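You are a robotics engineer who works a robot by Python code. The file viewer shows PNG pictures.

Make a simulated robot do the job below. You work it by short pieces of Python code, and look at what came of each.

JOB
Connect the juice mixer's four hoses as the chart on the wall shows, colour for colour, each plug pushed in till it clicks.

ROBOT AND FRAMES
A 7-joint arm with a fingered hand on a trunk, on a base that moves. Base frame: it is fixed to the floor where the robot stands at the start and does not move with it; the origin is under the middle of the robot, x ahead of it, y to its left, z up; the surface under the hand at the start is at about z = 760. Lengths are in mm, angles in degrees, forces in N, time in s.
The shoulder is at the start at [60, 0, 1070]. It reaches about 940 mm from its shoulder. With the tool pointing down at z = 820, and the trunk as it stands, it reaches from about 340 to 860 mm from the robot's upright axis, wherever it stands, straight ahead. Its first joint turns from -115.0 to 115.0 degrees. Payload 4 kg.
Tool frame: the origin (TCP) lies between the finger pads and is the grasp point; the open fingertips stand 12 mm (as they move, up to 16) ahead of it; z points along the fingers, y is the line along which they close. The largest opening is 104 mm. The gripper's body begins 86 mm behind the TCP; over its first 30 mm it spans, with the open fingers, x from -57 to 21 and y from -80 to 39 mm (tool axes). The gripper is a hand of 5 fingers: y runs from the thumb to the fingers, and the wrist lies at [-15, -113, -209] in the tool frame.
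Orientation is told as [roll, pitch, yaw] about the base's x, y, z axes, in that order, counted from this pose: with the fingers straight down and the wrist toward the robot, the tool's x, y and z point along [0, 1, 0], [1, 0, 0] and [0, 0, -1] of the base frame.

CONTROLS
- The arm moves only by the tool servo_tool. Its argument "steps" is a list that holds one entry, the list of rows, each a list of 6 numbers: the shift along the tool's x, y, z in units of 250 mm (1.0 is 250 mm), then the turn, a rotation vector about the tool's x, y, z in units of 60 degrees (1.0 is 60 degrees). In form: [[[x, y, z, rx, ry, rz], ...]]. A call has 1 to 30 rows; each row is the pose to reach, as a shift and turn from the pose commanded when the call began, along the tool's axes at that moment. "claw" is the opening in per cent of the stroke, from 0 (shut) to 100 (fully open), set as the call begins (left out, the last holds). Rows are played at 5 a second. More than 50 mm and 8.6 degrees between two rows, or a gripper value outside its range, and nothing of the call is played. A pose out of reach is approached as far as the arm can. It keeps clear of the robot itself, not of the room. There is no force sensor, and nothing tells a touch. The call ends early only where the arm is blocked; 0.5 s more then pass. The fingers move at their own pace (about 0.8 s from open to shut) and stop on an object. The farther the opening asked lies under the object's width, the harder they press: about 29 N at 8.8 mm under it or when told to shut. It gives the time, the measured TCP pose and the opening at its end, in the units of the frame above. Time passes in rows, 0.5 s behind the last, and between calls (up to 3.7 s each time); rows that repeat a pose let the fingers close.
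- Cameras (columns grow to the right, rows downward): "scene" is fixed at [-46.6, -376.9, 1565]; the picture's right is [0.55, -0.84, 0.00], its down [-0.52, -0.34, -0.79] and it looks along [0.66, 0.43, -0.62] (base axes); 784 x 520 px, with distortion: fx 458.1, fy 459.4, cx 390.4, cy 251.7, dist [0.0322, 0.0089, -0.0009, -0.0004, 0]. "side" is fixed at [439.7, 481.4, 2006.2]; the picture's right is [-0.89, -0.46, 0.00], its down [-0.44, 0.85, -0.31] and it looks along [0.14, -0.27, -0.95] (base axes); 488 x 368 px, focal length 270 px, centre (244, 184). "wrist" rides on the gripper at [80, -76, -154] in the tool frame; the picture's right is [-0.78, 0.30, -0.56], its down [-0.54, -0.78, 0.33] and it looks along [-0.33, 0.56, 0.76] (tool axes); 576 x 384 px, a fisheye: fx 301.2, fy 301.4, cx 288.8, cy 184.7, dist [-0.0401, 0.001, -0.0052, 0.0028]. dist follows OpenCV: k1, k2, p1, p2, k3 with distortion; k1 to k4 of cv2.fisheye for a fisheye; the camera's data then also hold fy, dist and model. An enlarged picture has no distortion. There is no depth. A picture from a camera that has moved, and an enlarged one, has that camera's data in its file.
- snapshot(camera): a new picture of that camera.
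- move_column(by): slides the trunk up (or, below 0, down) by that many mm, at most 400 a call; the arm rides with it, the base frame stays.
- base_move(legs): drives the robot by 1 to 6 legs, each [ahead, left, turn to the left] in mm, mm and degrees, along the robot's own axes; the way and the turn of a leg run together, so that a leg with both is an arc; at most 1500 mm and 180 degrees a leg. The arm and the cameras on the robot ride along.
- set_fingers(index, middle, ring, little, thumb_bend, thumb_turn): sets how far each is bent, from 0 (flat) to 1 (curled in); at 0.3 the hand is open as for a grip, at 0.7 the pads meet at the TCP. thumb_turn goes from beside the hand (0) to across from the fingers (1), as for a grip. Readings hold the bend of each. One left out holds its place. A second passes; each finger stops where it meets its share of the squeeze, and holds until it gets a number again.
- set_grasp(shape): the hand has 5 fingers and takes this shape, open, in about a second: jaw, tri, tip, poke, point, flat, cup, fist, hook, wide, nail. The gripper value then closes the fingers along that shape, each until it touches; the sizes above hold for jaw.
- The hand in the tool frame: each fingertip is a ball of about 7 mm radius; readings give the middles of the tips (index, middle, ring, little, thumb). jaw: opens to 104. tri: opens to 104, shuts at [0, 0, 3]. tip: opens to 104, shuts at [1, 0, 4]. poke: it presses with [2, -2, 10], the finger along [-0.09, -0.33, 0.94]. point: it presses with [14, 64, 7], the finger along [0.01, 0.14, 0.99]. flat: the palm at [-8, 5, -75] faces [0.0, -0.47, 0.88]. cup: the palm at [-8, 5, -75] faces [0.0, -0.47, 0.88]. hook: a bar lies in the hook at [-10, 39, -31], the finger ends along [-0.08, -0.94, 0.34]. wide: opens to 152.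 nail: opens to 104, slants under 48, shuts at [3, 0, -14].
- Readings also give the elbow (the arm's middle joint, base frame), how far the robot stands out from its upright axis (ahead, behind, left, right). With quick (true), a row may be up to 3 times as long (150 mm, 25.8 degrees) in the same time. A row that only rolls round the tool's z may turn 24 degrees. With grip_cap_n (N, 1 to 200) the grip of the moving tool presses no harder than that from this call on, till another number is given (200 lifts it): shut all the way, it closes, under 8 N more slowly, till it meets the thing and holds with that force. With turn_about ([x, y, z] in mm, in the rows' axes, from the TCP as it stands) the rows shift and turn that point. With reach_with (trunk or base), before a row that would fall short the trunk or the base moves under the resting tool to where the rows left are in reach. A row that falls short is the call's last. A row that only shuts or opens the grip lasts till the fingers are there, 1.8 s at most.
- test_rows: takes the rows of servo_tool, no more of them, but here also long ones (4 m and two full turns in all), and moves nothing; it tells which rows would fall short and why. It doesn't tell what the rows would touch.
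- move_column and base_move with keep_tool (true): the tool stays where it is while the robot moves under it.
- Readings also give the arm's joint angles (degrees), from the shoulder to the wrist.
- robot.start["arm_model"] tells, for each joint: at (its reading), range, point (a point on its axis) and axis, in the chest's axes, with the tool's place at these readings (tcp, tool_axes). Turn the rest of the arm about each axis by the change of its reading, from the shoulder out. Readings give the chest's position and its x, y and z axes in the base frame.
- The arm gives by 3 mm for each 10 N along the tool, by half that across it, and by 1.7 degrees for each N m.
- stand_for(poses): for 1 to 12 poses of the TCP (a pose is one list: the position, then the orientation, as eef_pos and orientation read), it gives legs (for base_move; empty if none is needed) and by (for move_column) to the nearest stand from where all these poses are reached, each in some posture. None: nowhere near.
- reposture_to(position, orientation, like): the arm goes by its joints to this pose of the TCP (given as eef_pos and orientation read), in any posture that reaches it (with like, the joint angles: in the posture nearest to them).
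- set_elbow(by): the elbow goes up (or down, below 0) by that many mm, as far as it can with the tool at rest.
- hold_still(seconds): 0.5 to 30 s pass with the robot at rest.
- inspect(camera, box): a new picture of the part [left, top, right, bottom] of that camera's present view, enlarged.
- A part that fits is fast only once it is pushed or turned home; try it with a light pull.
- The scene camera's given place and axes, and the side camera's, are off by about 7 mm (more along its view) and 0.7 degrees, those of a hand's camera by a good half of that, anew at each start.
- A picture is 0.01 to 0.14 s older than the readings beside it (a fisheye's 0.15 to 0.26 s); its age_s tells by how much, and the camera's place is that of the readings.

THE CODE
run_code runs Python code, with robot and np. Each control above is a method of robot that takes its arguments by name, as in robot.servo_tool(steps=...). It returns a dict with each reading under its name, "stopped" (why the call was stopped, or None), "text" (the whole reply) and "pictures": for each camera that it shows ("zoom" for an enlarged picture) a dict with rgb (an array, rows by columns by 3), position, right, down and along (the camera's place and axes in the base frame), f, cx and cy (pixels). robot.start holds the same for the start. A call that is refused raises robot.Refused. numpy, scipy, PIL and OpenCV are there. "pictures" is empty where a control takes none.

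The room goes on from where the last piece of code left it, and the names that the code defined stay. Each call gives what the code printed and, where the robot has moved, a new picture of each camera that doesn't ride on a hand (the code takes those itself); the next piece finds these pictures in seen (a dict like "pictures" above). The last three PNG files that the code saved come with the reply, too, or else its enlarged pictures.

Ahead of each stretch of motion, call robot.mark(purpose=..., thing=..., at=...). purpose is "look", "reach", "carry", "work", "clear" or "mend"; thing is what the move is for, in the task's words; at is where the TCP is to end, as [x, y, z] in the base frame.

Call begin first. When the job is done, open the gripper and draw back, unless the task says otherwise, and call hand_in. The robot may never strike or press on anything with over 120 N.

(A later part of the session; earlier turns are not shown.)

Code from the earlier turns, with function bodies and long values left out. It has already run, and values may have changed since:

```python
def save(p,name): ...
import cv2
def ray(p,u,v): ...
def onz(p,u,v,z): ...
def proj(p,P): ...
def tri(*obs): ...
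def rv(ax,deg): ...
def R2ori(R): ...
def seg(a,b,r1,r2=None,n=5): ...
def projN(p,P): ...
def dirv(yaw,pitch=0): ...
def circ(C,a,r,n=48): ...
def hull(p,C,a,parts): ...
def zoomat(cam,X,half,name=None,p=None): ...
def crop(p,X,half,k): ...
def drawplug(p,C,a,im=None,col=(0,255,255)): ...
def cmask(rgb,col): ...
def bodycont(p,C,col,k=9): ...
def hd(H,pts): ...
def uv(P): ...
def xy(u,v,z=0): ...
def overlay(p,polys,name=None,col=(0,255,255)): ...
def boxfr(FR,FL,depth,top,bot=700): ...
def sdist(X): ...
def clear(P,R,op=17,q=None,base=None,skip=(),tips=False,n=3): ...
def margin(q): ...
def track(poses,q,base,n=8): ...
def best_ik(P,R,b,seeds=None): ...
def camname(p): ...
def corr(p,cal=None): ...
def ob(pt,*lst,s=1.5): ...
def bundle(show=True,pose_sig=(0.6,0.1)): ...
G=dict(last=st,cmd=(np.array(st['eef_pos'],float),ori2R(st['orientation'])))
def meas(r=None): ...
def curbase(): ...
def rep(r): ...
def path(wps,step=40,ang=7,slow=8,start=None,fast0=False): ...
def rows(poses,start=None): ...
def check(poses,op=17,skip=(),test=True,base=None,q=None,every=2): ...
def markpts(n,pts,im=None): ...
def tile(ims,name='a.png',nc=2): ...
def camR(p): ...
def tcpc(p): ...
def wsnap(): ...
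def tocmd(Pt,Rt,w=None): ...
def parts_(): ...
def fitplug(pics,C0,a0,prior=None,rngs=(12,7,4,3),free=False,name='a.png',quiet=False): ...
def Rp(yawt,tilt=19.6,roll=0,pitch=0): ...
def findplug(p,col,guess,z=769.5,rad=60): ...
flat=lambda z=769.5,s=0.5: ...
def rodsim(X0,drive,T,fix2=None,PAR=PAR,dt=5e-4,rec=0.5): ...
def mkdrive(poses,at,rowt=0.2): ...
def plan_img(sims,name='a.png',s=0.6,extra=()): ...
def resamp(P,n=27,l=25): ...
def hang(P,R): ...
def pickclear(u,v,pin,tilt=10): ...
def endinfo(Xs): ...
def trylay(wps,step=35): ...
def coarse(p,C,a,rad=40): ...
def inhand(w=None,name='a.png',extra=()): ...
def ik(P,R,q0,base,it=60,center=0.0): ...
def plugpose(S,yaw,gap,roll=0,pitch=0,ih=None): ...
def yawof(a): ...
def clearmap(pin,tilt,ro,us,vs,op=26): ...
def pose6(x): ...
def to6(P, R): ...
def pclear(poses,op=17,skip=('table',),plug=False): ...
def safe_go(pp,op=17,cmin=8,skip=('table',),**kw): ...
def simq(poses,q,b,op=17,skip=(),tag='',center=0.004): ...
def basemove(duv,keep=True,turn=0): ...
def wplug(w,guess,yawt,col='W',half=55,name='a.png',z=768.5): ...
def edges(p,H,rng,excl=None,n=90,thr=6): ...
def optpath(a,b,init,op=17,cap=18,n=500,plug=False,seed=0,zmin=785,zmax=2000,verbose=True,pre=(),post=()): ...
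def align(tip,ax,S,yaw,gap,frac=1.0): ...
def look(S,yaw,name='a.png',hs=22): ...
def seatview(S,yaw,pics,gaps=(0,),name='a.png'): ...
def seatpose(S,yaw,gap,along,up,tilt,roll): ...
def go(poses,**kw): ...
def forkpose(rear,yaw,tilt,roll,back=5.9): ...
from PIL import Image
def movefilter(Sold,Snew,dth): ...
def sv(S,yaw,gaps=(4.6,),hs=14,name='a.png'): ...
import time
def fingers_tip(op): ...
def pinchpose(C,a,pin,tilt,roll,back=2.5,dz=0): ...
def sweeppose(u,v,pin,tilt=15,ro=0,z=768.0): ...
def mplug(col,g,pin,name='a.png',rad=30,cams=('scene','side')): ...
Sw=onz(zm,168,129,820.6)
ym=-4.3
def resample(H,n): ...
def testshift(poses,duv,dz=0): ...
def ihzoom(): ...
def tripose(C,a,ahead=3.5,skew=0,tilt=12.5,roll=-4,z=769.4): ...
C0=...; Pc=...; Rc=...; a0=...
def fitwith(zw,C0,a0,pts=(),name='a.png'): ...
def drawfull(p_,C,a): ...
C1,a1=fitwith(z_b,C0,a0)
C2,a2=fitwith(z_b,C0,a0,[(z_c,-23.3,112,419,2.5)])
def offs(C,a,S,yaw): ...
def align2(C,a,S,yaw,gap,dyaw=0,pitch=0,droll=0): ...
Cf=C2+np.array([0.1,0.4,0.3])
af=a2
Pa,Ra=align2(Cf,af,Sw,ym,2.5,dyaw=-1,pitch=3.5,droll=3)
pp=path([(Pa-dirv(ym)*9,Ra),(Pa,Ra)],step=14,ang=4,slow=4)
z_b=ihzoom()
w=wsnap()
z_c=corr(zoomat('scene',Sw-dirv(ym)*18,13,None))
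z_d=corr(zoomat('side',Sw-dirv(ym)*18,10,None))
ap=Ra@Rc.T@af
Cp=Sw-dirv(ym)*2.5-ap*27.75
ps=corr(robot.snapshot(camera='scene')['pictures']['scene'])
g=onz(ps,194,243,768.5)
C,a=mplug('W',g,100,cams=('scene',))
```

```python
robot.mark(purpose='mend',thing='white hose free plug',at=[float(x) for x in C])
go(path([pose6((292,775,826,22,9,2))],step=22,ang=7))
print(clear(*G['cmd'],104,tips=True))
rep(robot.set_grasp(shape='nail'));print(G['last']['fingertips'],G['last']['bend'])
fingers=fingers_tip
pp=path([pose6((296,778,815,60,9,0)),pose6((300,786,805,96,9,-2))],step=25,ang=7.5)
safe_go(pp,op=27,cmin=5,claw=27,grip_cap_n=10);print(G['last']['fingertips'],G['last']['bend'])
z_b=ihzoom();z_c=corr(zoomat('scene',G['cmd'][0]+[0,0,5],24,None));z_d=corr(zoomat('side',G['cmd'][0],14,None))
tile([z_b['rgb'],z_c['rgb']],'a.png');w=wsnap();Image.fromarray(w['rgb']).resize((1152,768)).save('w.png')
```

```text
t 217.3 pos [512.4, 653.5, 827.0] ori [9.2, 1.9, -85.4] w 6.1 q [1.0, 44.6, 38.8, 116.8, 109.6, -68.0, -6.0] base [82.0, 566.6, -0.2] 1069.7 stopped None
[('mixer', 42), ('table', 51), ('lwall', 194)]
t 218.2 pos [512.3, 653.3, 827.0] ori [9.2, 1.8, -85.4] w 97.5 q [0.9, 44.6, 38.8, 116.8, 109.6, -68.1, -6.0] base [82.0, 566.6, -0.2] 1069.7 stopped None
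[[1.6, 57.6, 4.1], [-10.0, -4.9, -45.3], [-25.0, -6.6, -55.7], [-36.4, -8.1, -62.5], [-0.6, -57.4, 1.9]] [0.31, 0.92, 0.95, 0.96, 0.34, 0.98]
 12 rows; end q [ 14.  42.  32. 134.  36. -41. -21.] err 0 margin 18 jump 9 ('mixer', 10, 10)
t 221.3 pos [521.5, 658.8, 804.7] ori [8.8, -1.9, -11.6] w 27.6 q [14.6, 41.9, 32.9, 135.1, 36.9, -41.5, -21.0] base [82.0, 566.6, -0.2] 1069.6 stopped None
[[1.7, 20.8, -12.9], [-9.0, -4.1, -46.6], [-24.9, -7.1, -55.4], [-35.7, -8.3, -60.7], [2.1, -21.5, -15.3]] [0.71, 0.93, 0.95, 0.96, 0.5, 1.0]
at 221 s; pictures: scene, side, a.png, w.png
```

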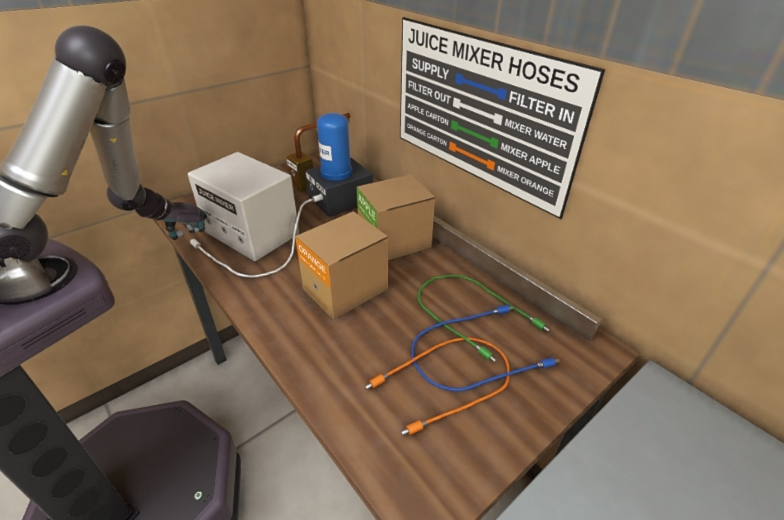

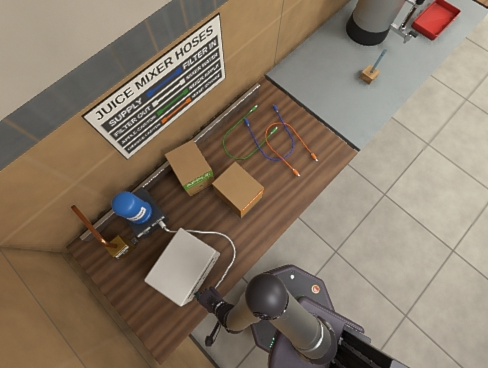

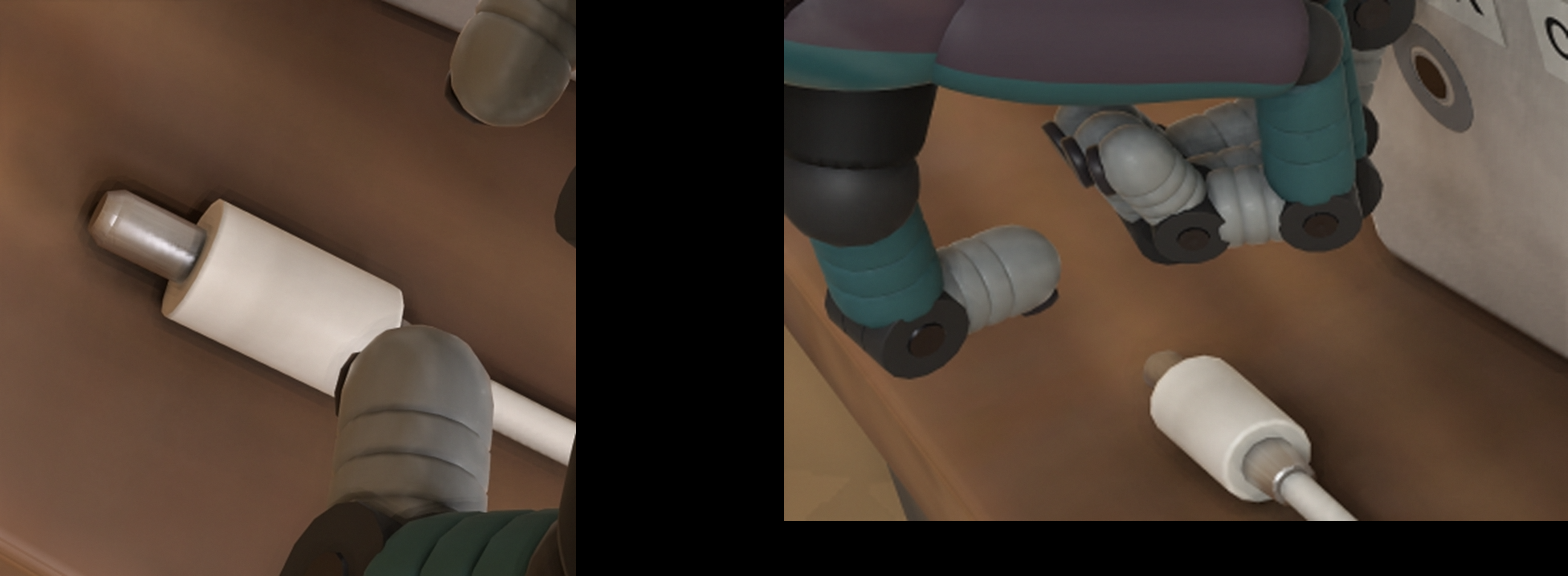

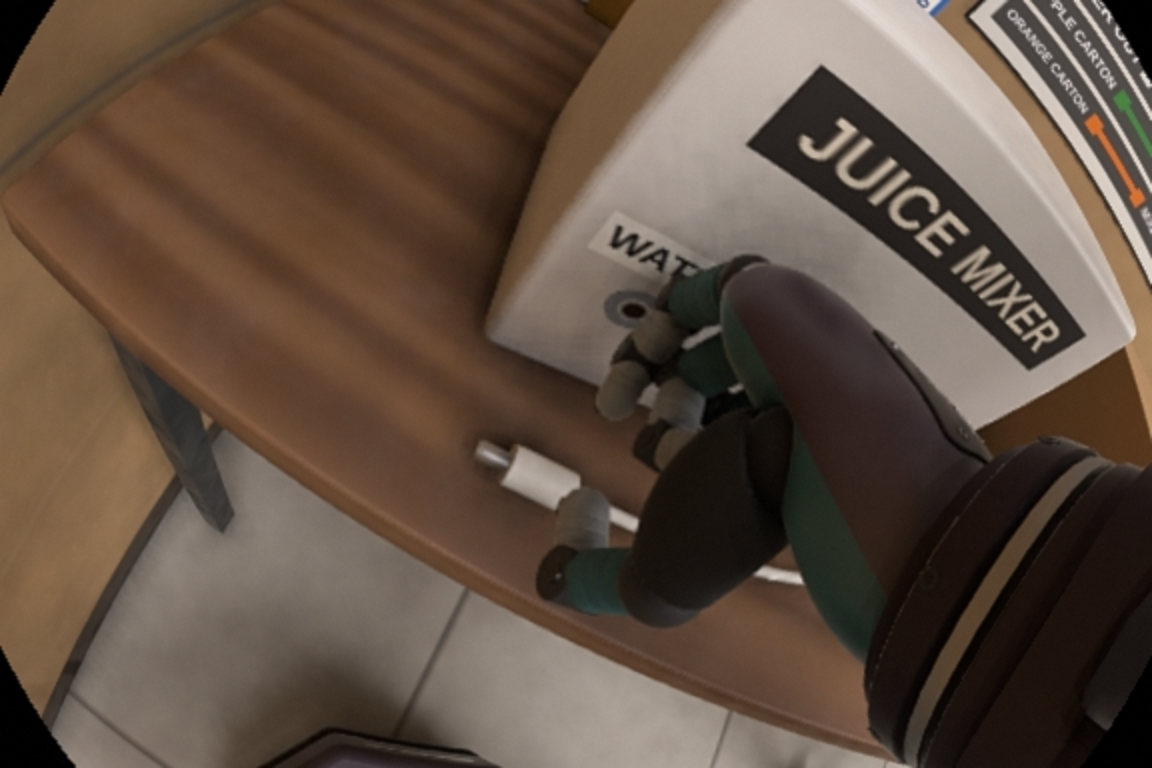

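```python
Pc,Rc=tcpc(w)
zw_=corr(zoomat('wrist',Pc+Rc@[0,15,-25],62,None,w));zs_=corr(zoomat('scene',Pc+Rc@[0,15,-30],24,None))
def marks(p_,pts):
    im=np.clip(255*(p_['rgb']/255.)**0.7,0,255).astype(np.uint8)
    for t_,r_ in pts:
        X=Pc+Rc@np.array(t_,float);c_=proj(p_,X);k_=p_['f']/((X-p_['position'])@p_['along']);cv2.circle(im,(int(c_[0]),int(c_[1])),int(r_*k_),(255,0,255),1,cv2.LINE_AA)
    return im
pts=[(t_,7) for t_ in G['last']['fingertips']]
tile([marks(zw_,pts),marks(zs_,pts)],'a.png')
```

```text
at 221 s; pictures: a.png
```

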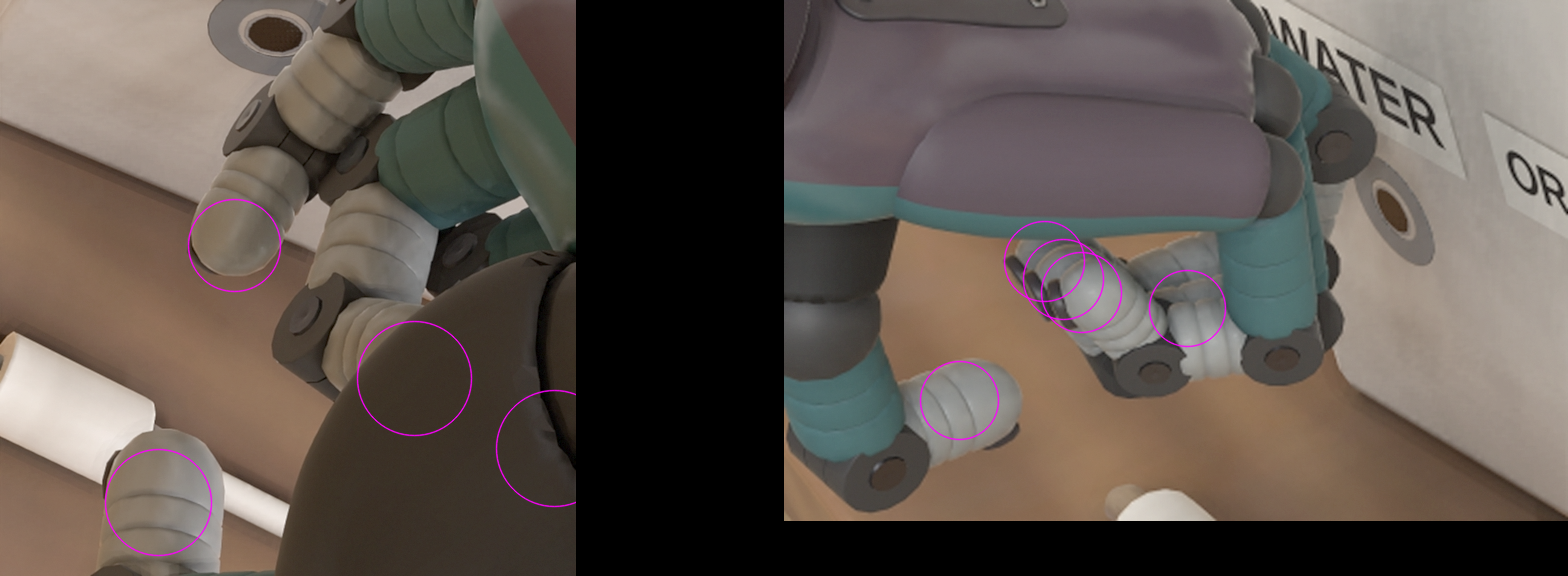

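```python
def onx(p_,u_,v_,x_):
    o,d=ray(p_,u_,v_);o=Rc.T@(o-Pc);d=Rc.T@d;return o+d*(x_-o[0])/d[0]
print('idx PIP',onx(zs_,551,147,0),'thumb IP',onx(zs_,106,470,-6),'little PIP',onx(zs_,498,357,-51),'little DIP',onx(zs_,371,372,-47),'thumb ball',onx(zs_,197,395,2))
for x_ in (-2.5,-1):print('mid DIP',onx(zw_,307,315,x_),'mid PIP',onx(zw_,355,157,x_),'idx DIP',onx(zw_,250,115,x_+13))
print('idx ball',onx(zw_,236,232,2),'thumb ball',onx(zw_,163,485,2))
print(tri((zw_,163,485),(zs_,197,395)),Rc.T@(tri((zw_,163,485),(zs_,197,395))[0]-Pc))
Cw,aw=wplug(w,C,97,'W');print('cmd',to6(*G['cmd']),'meas',to6(*meas()),'cam',to6(*tcpc(w)),'TCP to face',(Sw-Pc)@dirv(ym),'plug',(Sw-Cw)@dirv(ym))
```

```text
idx PIP [  0.   53.4 -34.8] thumb IP [ -6.  -38.6 -14.9] little PIP [-51.   16.1 -42.2] little DIP [-47.   -4.  -47.7] thumb ball [  2.  -17.8 -14.5]
mid DIP [ -2.5   6.  -30.1] mid PIP [ -2.5  32.9 -31.3] idx DIP [ 10.5  36.5 -20.9]
mid DIP [ -1.    4.5 -32.4] mid PIP [ -1.   30.9 -33.5] idx DIP [ 12.   34.  -23.7]
idx ball [  2.   23.3 -12.6] thumb ball [  2.  -18.9 -14.8]
(array([502.6, 663.5, 819.1]), [0.5, 0.5]) [  1.8 -18.2 -14.6]
plug [305.8 789.3] 768.3 pin 96.7 tool [-3.5  6.5 36.9]
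cmd [300. 786. 805.  96.   9.  -2.] meas [299.3 785.1 804.7  95.9   8.8  -1.9] cam [298.4 786.3 805.   96.    8.9  -1.9] TCP to face 60.5612730149068 plug 52.69400101468907
at 221 s; pictures: a.png
```

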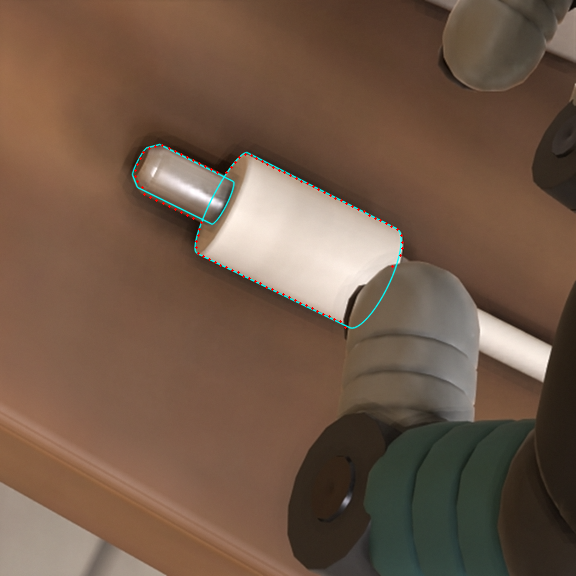

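```python
zt_=corr(zoomat('side',Pc+Rc@[8,50,-35],8,None));im=marks(zt_,[((8,53.4,-34.8),8),((-9,32,-32),8)])
X=Pc+Rc@np.array([8,53.4,-34.8]);F0=X+dirv(ym)*((Sw-X)@dirv(ym));cv2.polylines(im,[(projN(zt_,[F0-dirv(ym+90)*40,F0+dirv(ym+90)*40])*16).astype(np.int32)],False,(0,255,255),1,cv2.LINE_AA,4)
save(cv2.resize(im,None,fx=2,fy=2),'a.png');print((Sw-X)@dirv(ym))
```

```text
8.444018860555317
at 221 s; pictures: a.png
```

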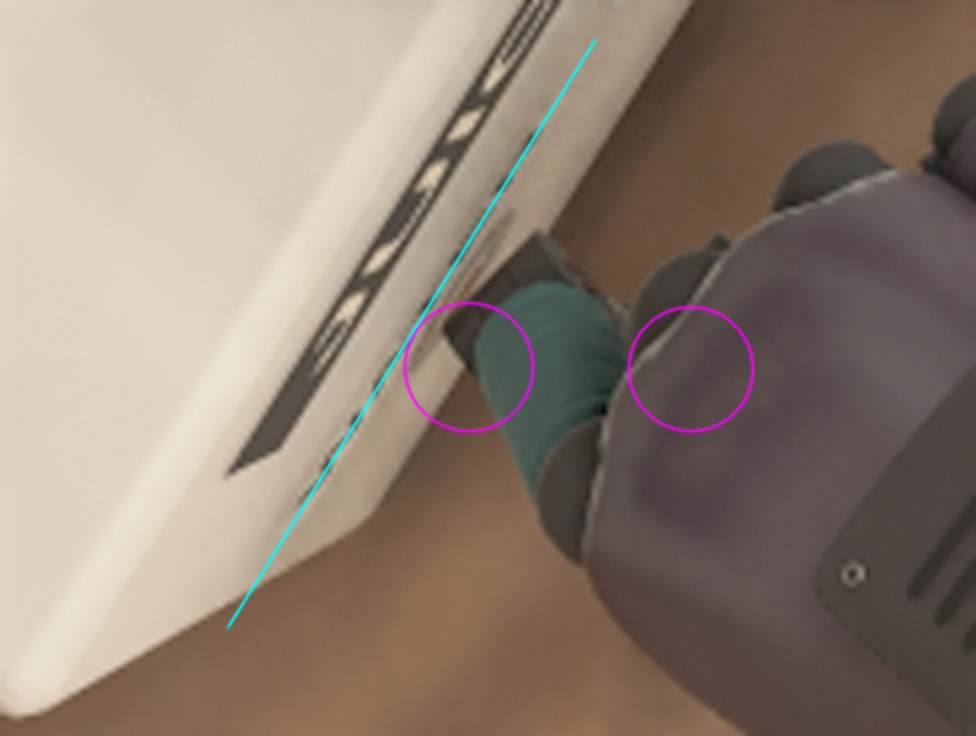

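```python
def fingers_nail(op):
    h=op/2+7;s=[]
    s+=seg((13,25,-80),(2,h+27,-37),11,8.5,4)+seg((2,h+27,-37),(2,h+15,-20),8.5,8,3)+[(2,h+2,-12.6,7)]
    s+=seg((2,-47,-55),(2,-h-18,-15),13,8.5,4)+[(2,-h+2.5,-14.6,7)]
    s+=[(-9,28,-60,11),(-9,31,-33,9),(-9,5,-31,8),(-30,27,-60,11),(-27,26,-40,9),(-26,2,-39,8),(-48,24,-65,11),(-44,18,-44,9),(-40,-3,-48,8)]
    return np.array(s)
fingers=fingers_nail
NC=np.array([2,2.2,-13.6])
aw=dirv(yawof(aw));Rg=Rp(95,9,-2)
Pt=Cw-aw*2.0-Rg@NC-dirv(ym)*1.2;Pg=G['cmd'][0]+(Pt-Pc);Pg[2]=755.6;print(to6(Pg,Rg),'to face',(Sw-Pt)@dirv(ym),clear(Pt,Rg,23,n=2))
dn=path([(Pg+[0,0,22],Rg),(Pg+[0,0,8],Rg),(Pg,Rg)],step=16,ang=4,slow=4)
robot.mark(purpose='reach',thing='white hose free plug',at=[float(x) for x in Pg])
go(dn,claw=23);print(to6(*meas()),G['last']['fingertips'])
def ihzoom(c=(6,1,-13),half=52):
    w=wsnap();Pc,Rc=tcpc(w);return corr(zoomat('wrist',Pc+Rc@np.array(c,float),half,None,w))
z_a=ihzoom();z_c=corr(zoomat('scene',Cw,16,None));tile([z_a['rgb'],z_c['rgb']],'a.png')
```

```text
[304.7 786.7 755.6  95.    9.   -2. ] to face 55.800548846702306 [('table', 0), ('mixer', 4)]
t 222.9 pos [527.1, 660.6, 757.5] ori [9.2, -2.5, -12.7] w 23.4 q [13.2, 53.5, 30.2, 131.6, 30.1, -49.3, -17.3] base [81.9, 566.6, -0.2] 1069.6 stopped None
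[304.1 788.5 757.5  94.8   9.2  -2.5] [[2.2, 18.9, -13.0], [-9.0, -4.1, -46.6], [-24.9, -7.1, -55.4], [-36.0, -8.3, -62.1], [3.0, -20.5, -14.9]]
at 223 s; pictures: scene, side, a.png
```

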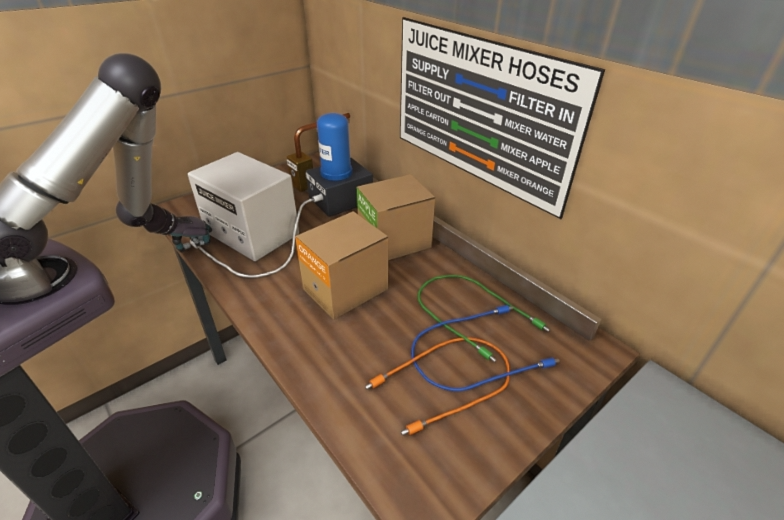

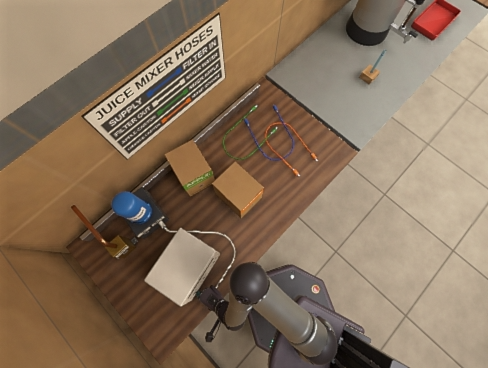

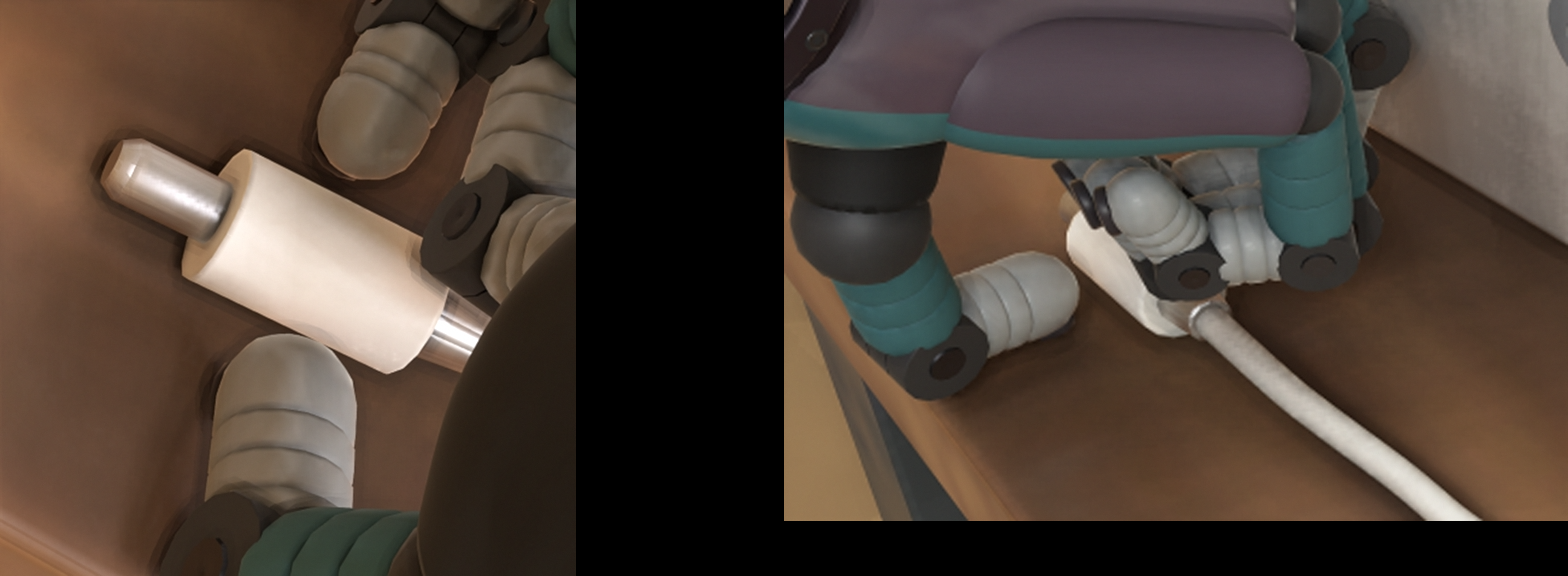

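```python
G['ih']=(np.array([4,1.5,-12.3]),np.array([np.cos(np.radians(9)),0,np.sin(np.radians(9))]))
Pe,Re=plugpose(Sw,ym,34,roll=7);print(to6(Pe,Re),clear(*plugpose(Sw,ym,-14.2,roll=7),17,tips=True,n=2))
pc=path([(Pg+xy(-2,0,8),Rg),pose6((296,784,782,84,11,-2)),pose6((293,780,805,48,11,2)),(Pe,Re)],start=(Pg,Rg),step=30,ang=7.5);print(len(pc),pclear(pc,17).round(),testshift(pc,(0,0)))
go([(Pg,Rg)]*2,claw=3,grip_cap_n=15);print(to6(*meas()),G['last']['fingertips'])
z_a=ihzoom();z_a2=corr(zoomat('scene',Cw,16,None))
if 10<G['last']['gripper_width']<22:
    robot.mark(purpose='carry',thing='white hose free plug',at=[float(x) for x in Pe])
    go(pc);print(G['last']['fingertips'])
    z_b=ihzoom();w=wsnap();z_c=corr(zoomat('scene',Sw-dirv(ym)*34,18,None))
    Pc,Rc=tcpc(w);C0=Pc+Rc@G['ih'][0];a0=Rc@G['ih'][1]
    tile([drawfull(z_b,C0,a0),drawfull(z_c,C0,a0),z_a['rgb'],z_a2['rgb']],'a.png')
else: tile([z_a['rgb'],z_a2['rgb']],'a.png')
```

```text
[296.3 780.9 808.1  13.2   9.    7. ] [('mixer', 4), ('table', 52)]
14 [ 9. 14. 19. 23. 26. 31. 35. 39. 43. 44. 33. 25. 20. 17.] every row is in reach
t 224.6 pos [527.4, 658.2, 756.5] ori [9.2, -2.3, -12.6] w 10.1 q [13.2, 53.5, 30.1, 131.4, 30.2, -48.8, -17.5] base [82.0, 566.6, -0.2] 1069.6 stopped None
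[305.1 786.3 756.5  94.9   9.2  -2.3] [[2.8, 12.4, -13.3], [-8.7, -4.7, -54.6], [-25.6, -7.1, -62.8], [-37.0, -7.0, -68.5], [3.4, -13.5, -16.1]]
t 228.1 pos [518.3, 656.7, 809.8] ori [8.9, 7.1, -94.3] w 9.4 q [6.4, 49.5, 43.3, 114.0, 110.4, -68.3, -0.7] base [82.0, 566.6, -0.2] 1069.7 stopped None
[[2.8, 12.4, -13.3], [-8.7, -2.1, -59.0], [-24.5, -3.7, -66.0], [-37.2, -5.4, -69.6], [2.7, -13.7, -14.7]]
at 228 s; pictures: scene, side, a.png
```

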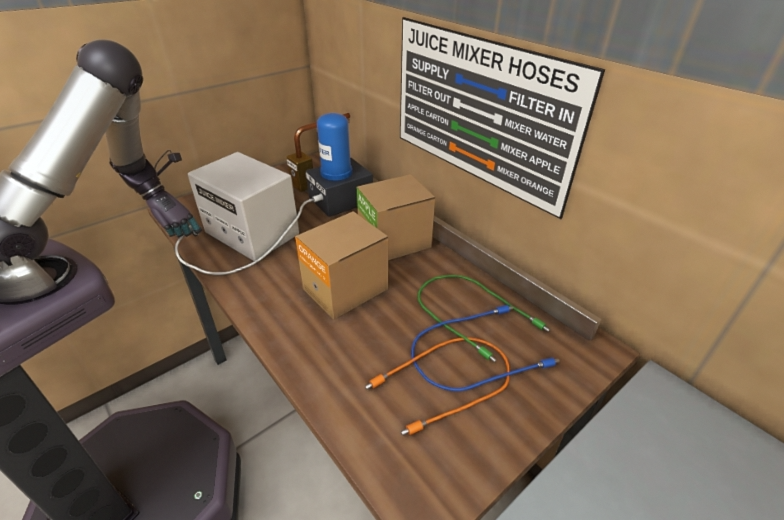

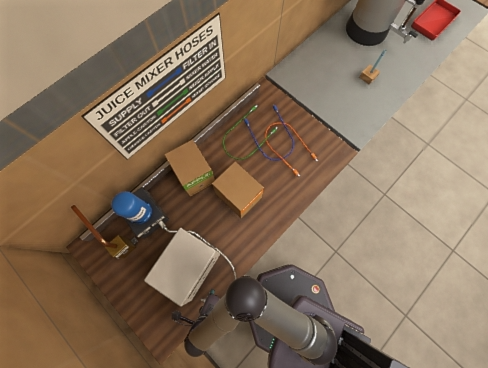

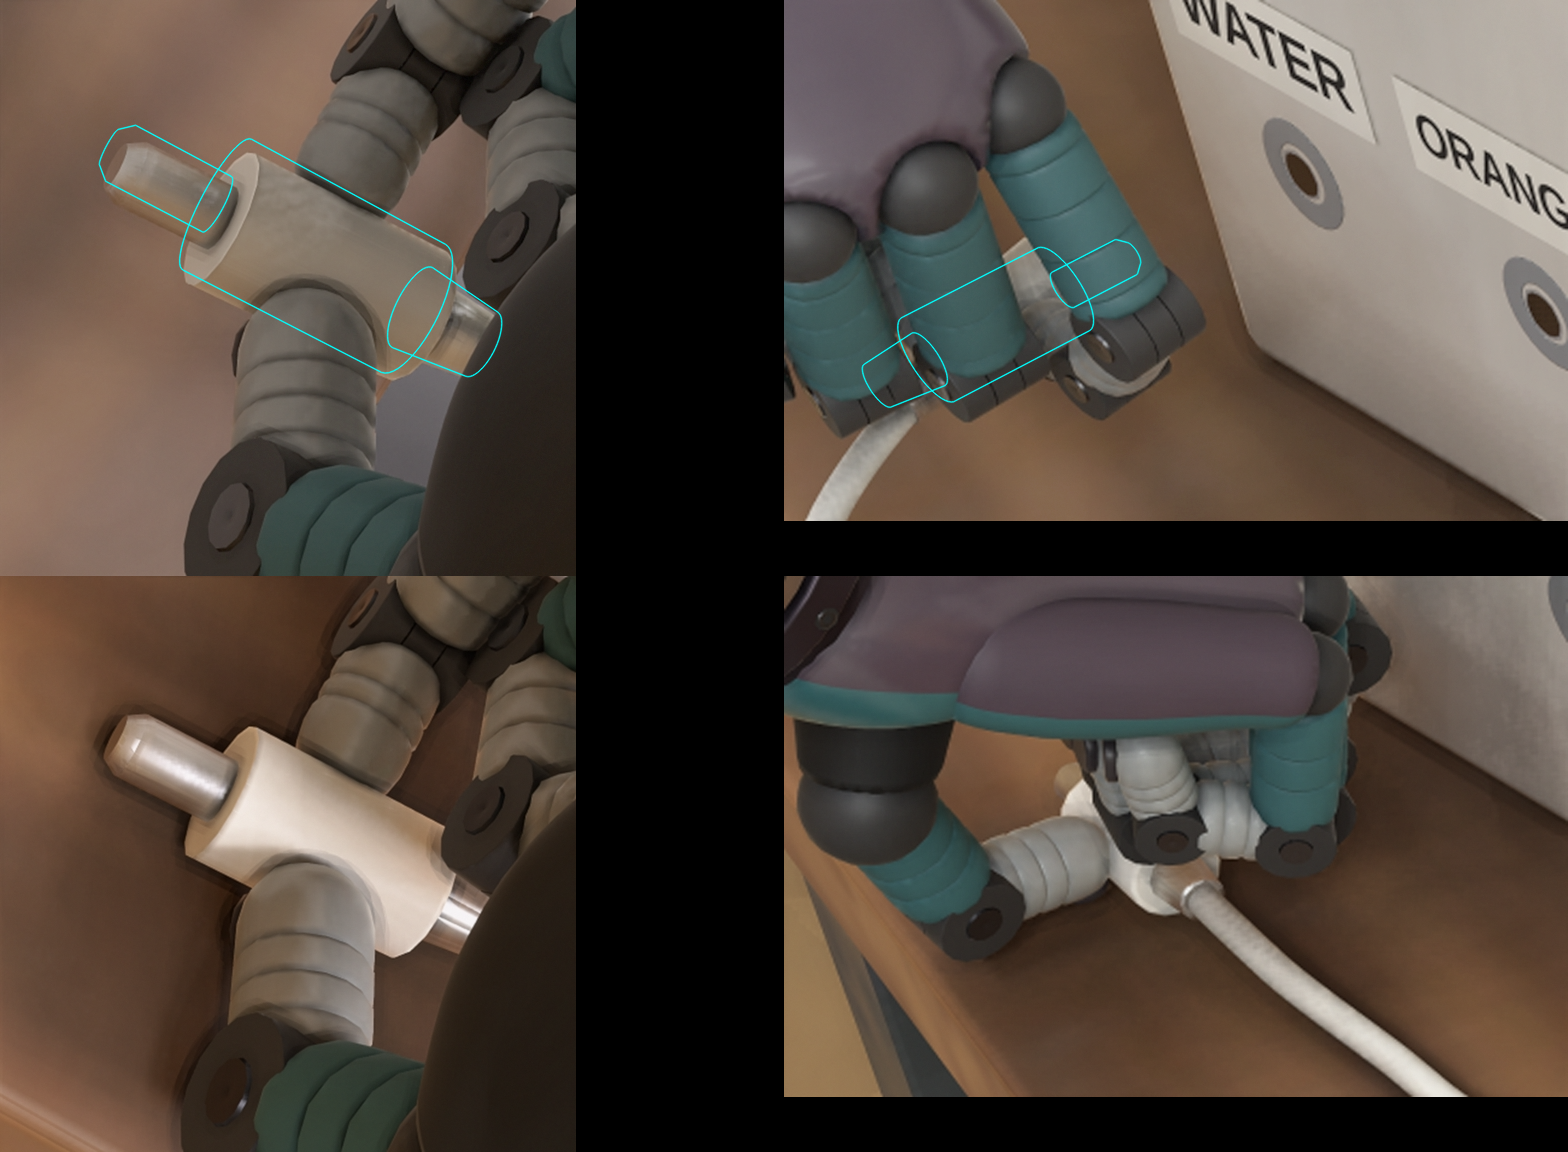

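```python
Pa_,Ra_=tcpc(dict(z_a,right=w['right'],down=w['down'],along=w['along'],position=w['position'])) if False else (None,None)
C0=coarse(z_b,C0,a0,24)
C1,a1=fitplug([z_b],C0,a0,name=None,rngs=(8,5,3,3))
offs(C1,a1,Sw,ym);print('tool',Rc.T@(C1-Pc),Rc.T@a1)
print('cam-meas',Pc-meas()[0],'meas-cmd',meas()[0]-G['cmd'][0])
z_e=corr(zoomat('scene',C1-a1*8,9,None));z_d=corr(zoomat('side',C1,9,None))
tile([drawfull(z_b,C1,a1),drawfull(z_e,C1,a1),drawfull(z_d,C1,a1),np.clip(255*(z_e['rgb']/255.)**0.7,0,255).astype(np.uint8)],'a.png')
```

```text
C [518.5 655.9 823. ] yaw -2.0 pitch 3.6 rms 0.53 sd [0.2 0.2 0.6 0.6 1.4]
tip off (along,left,up) [-35.1, 4.5, 4.2] yaw err 2.3 pitch 3.6
tool [  3.8  -0.5 -13.9] [ 1.  -0.1  0.1]
cam-meas [-1.3  0.7 -1. ] meas-cmd [0.8 1.  1.7]
at 232 s; pictures: a.png
```

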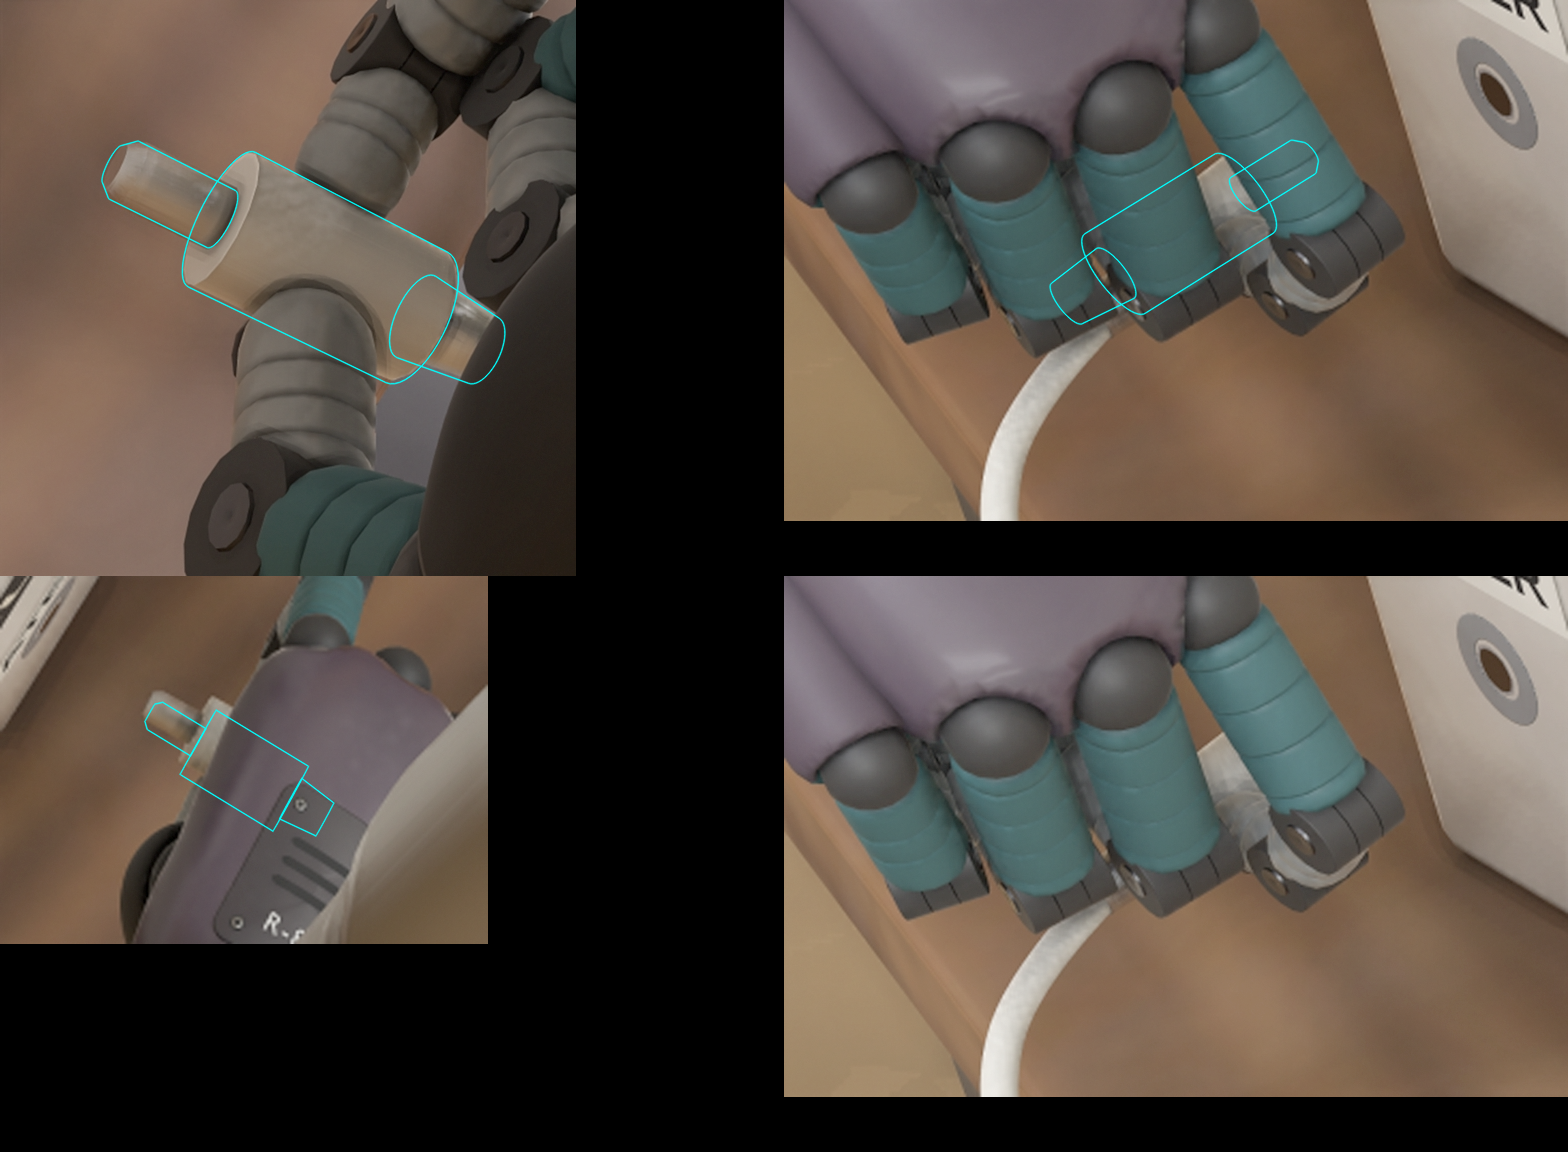

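```python
z_b0=z_b;z_e0=z_e;z_d0=z_d
z_b=ihzoom();w=wsnap();Pc,Rc=tcpc(w);z_e=corr(zoomat('scene',C1-a1*8,9,None));z_d=corr(zoomat('side',C1,9,None))
dr=(C1-z_b['position']);dr/=np.linalg.norm(dr)
def prior(C,a):
    return list((proj(z_e0,C-a*23.3)-(326,322))/6)+list((proj(z_d0,C+a*27.75)-(153,126))/2.5)+[(Rc[:,1]@(C-Pc)-2)/1.0]
Ci=coarse(z_b,C1+dr*4,a1,20)
C2,a2=fitplug([z_b],Ci,a1,prior=prior,name=None,rngs=(8,5,3,3))
offs(C2,a2,Sw,ym);print('tool',Rc.T@(C2-Pc),Rc.T@a2,np.round(prior(C2,a2),1))
tile([drawfull(z_b,C2,a2),drawfull(z_e,C2,a2),drawfull(z_d,C2,a2),z_b0['rgb']],'a.png')
```

```text
C [518.8 653.6 819.4] yaw -0.1 pitch 5.2 rms 0.80 sd [0.2 0.2 0.5 0.5 1.4]
tip off (along,left,up) [-34.7, 3.1, 1.3] yaw err 4.2 pitch 5.2
tool [  3.9   2.2 -10.5] [ 1.  -0.1  0.1] [-3.8  0.7 -0.1  1.3  0.2]
at 236 s; pictures: a.png
```

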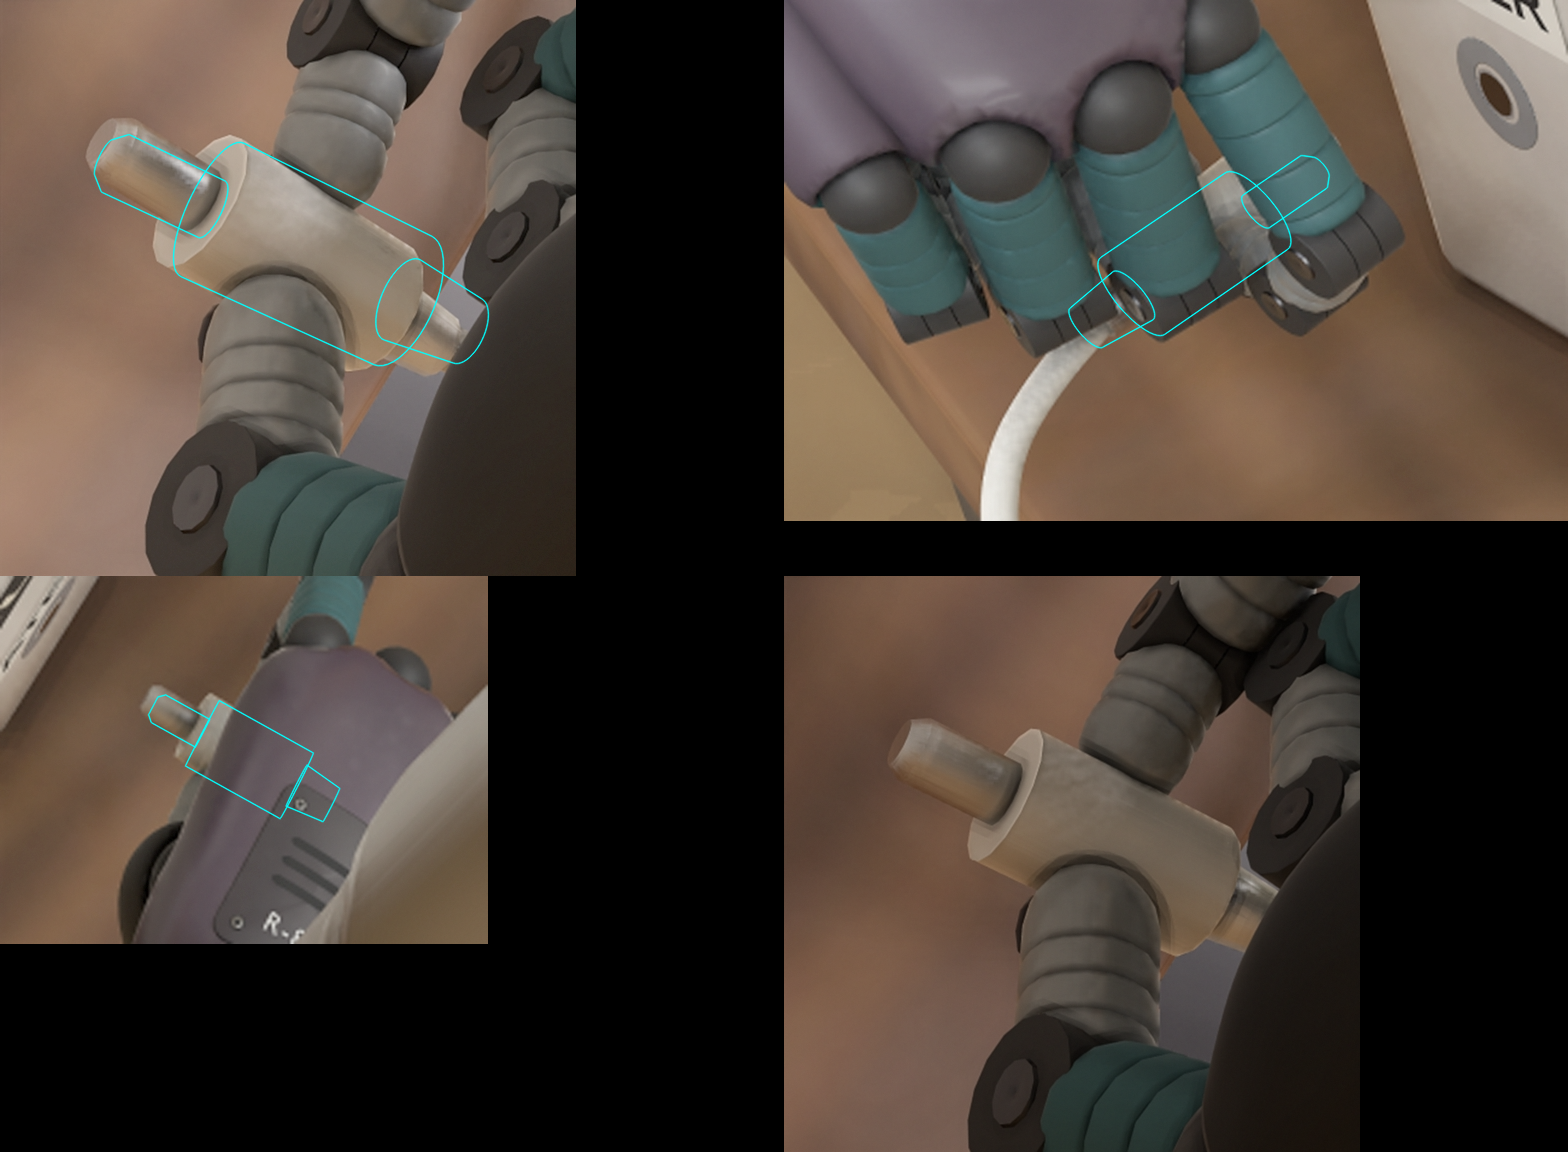

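```python
def fitscore(p_,C,a):
    Hb,Hp=[hull(p_,C,a,q) for q in parts_()];e1=edges(p_,Hb,2.5,Hp);e2=edges(p_,Hp,2.5,Hb,40,4)
    return sum((np.abs(hd(H_,e_))<1.3).sum() for H_,e_ in ((Hb,e1),(Hp,e2)) if len(e_))
def axis_t(tilt,yaw):
    return np.array([np.cos(np.radians(tilt))*np.cos(np.radians(yaw)),np.sin(np.radians(yaw)),np.sin(np.radians(tilt))*np.cos(np.radians(yaw))])
def multifit(p_,Pc,Rc,c0,tilts,yaws,y0=0.3,sy=1.0):
    best=[]
    for t_ in tilts:
        for y_ in yaws:
            a_=Rc@axis_t(t_,y_);C_=coarse(p_,Pc+Rc@np.array(c0,float),a_,30)
            C_,a_=fitplug([p_],C_,a_,prior=lambda C,a:[(Rc[:,1]@(C-Pc)-y0)/sy],name=None,rngs=(8,5,3),quiet=True);best.append((fitscore(p_,C_,a_),C_,a_))
    best.sort(key=lambda x:-x[0]);print('scores',[x[0] for x in best]);return best[0][1:]
def ihrep(C,a,Pc,Rc):
    at=Rc.T@a;print('tool c',Rc.T@(C-Pc),'tilt %.1f yaw %.1f'%(np.degrees(np.arctan2(at[2],at[0])),np.degrees(np.arcsin(at[1]))),'tip',Rc.T@(C+a*27.75-Pc))
C3,a3=multifit(z_b,Pc,Rc,(6,0,-13),(0,-6,-12),(-3,));ihrep(C3,a3,Pc,Rc);im3=drawfull(z_b,C3,a3)
t0=time.time()
z_f=ihzoom();C4,a4=fitplug([z_f],C3,a3,prior=lambda C,a:[(Rc[:,1]@(C-Pc)-0.3)/1.0],name=None,rngs=(12,7,3),quiet=True);sc=fitscore(z_f,C4,a4);ihrep(C4,a4,Pc,Rc);offs(C4,a4,Sw,ym)
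at=Rc.T@a4;tih=np.degrees(np.arctan2(at[2],at[0]));dtip=(C4+a4*27.75)-(C3+a3*27.75);print('score',sc,'drift',dtip,time.time()-t0)
corrv=np.array([0.6,-0.9,0.4])
pit=max(2.0,-2.5-tih);Pa,Ra=align2(C4+corrv+dtip*0.6,a4,Sw,ym,0,dyaw=-1,pitch=pit,droll=-6)
A=dirv(ym);cl=clear(Pa+A*5,Ra,12,tips=True,n=1);print(to6(Pa,Ra),'pitch',pit,cl,time.time()-t0)
if sc>45 and pit<14 and cl[0][1]>=0:
    robot.mark(purpose='work',thing='white hose plug into MIXER WATER',at=[float(x) for x in Pa+A*14])
    pp=path([(Pa-A*7,Ra)],step=16,ang=5,slow=8)+[(Pa+A*s_,Ra) for s_ in (-3,0,3,6)]
    go(pp);print([G['last']['fingertips'][i] for i in (0,4)],meas()[0]-G['cmd'][0])
z_e=corr(zoomat('scene',Sw-A*18,11,None));z_d=corr(zoomat('side',Sw-A*18,9,None))
tile([im3,drawfull(z_f,C4,a4),z_d['rgb'],np.clip(255*(z_e['rgb']/255.)**0.7,0,255).astype(np.uint8)],'a.png')
```

```text
scores [np.int64(76), np.int64(69), np.int64(46)]
tool c [  7.4  -0.5 -12.7] tilt -2.2 yaw -2.2 tip [ 35.1  -1.6 -13.8]
tool c [  6.7  -0.3 -12.4] tilt -0.1 yaw -3.4 tip [ 34.4  -1.9 -12.4]
tip off (along,left,up) [-32.4, 4.3, 6.0] yaw err 2.1 pitch 9.5
score 70 drift [-0.4  0.6 -1.4] 10.281564950942993
[326.3 784.6 806.9   9.    1.8   1. ] pitch 2.0 [('mixer', 8)] 10.283885955810547
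t 242.2 pos [553.5, 650.8, 808.9] ori [1.8, 1.0, -98.7] w 9.9 q [4.3, 55.7, 41.5, 99.6, 117.0, -79.5, -12.0] base [81.9, 566.6, -0.2] 1069.7 stopped None
[[7.0, 11.2, -13.2], [4.8, -14.5, -14.4]] [0.4 1.  2. ]
at 242 s; pictures: scene, side, a.png
```

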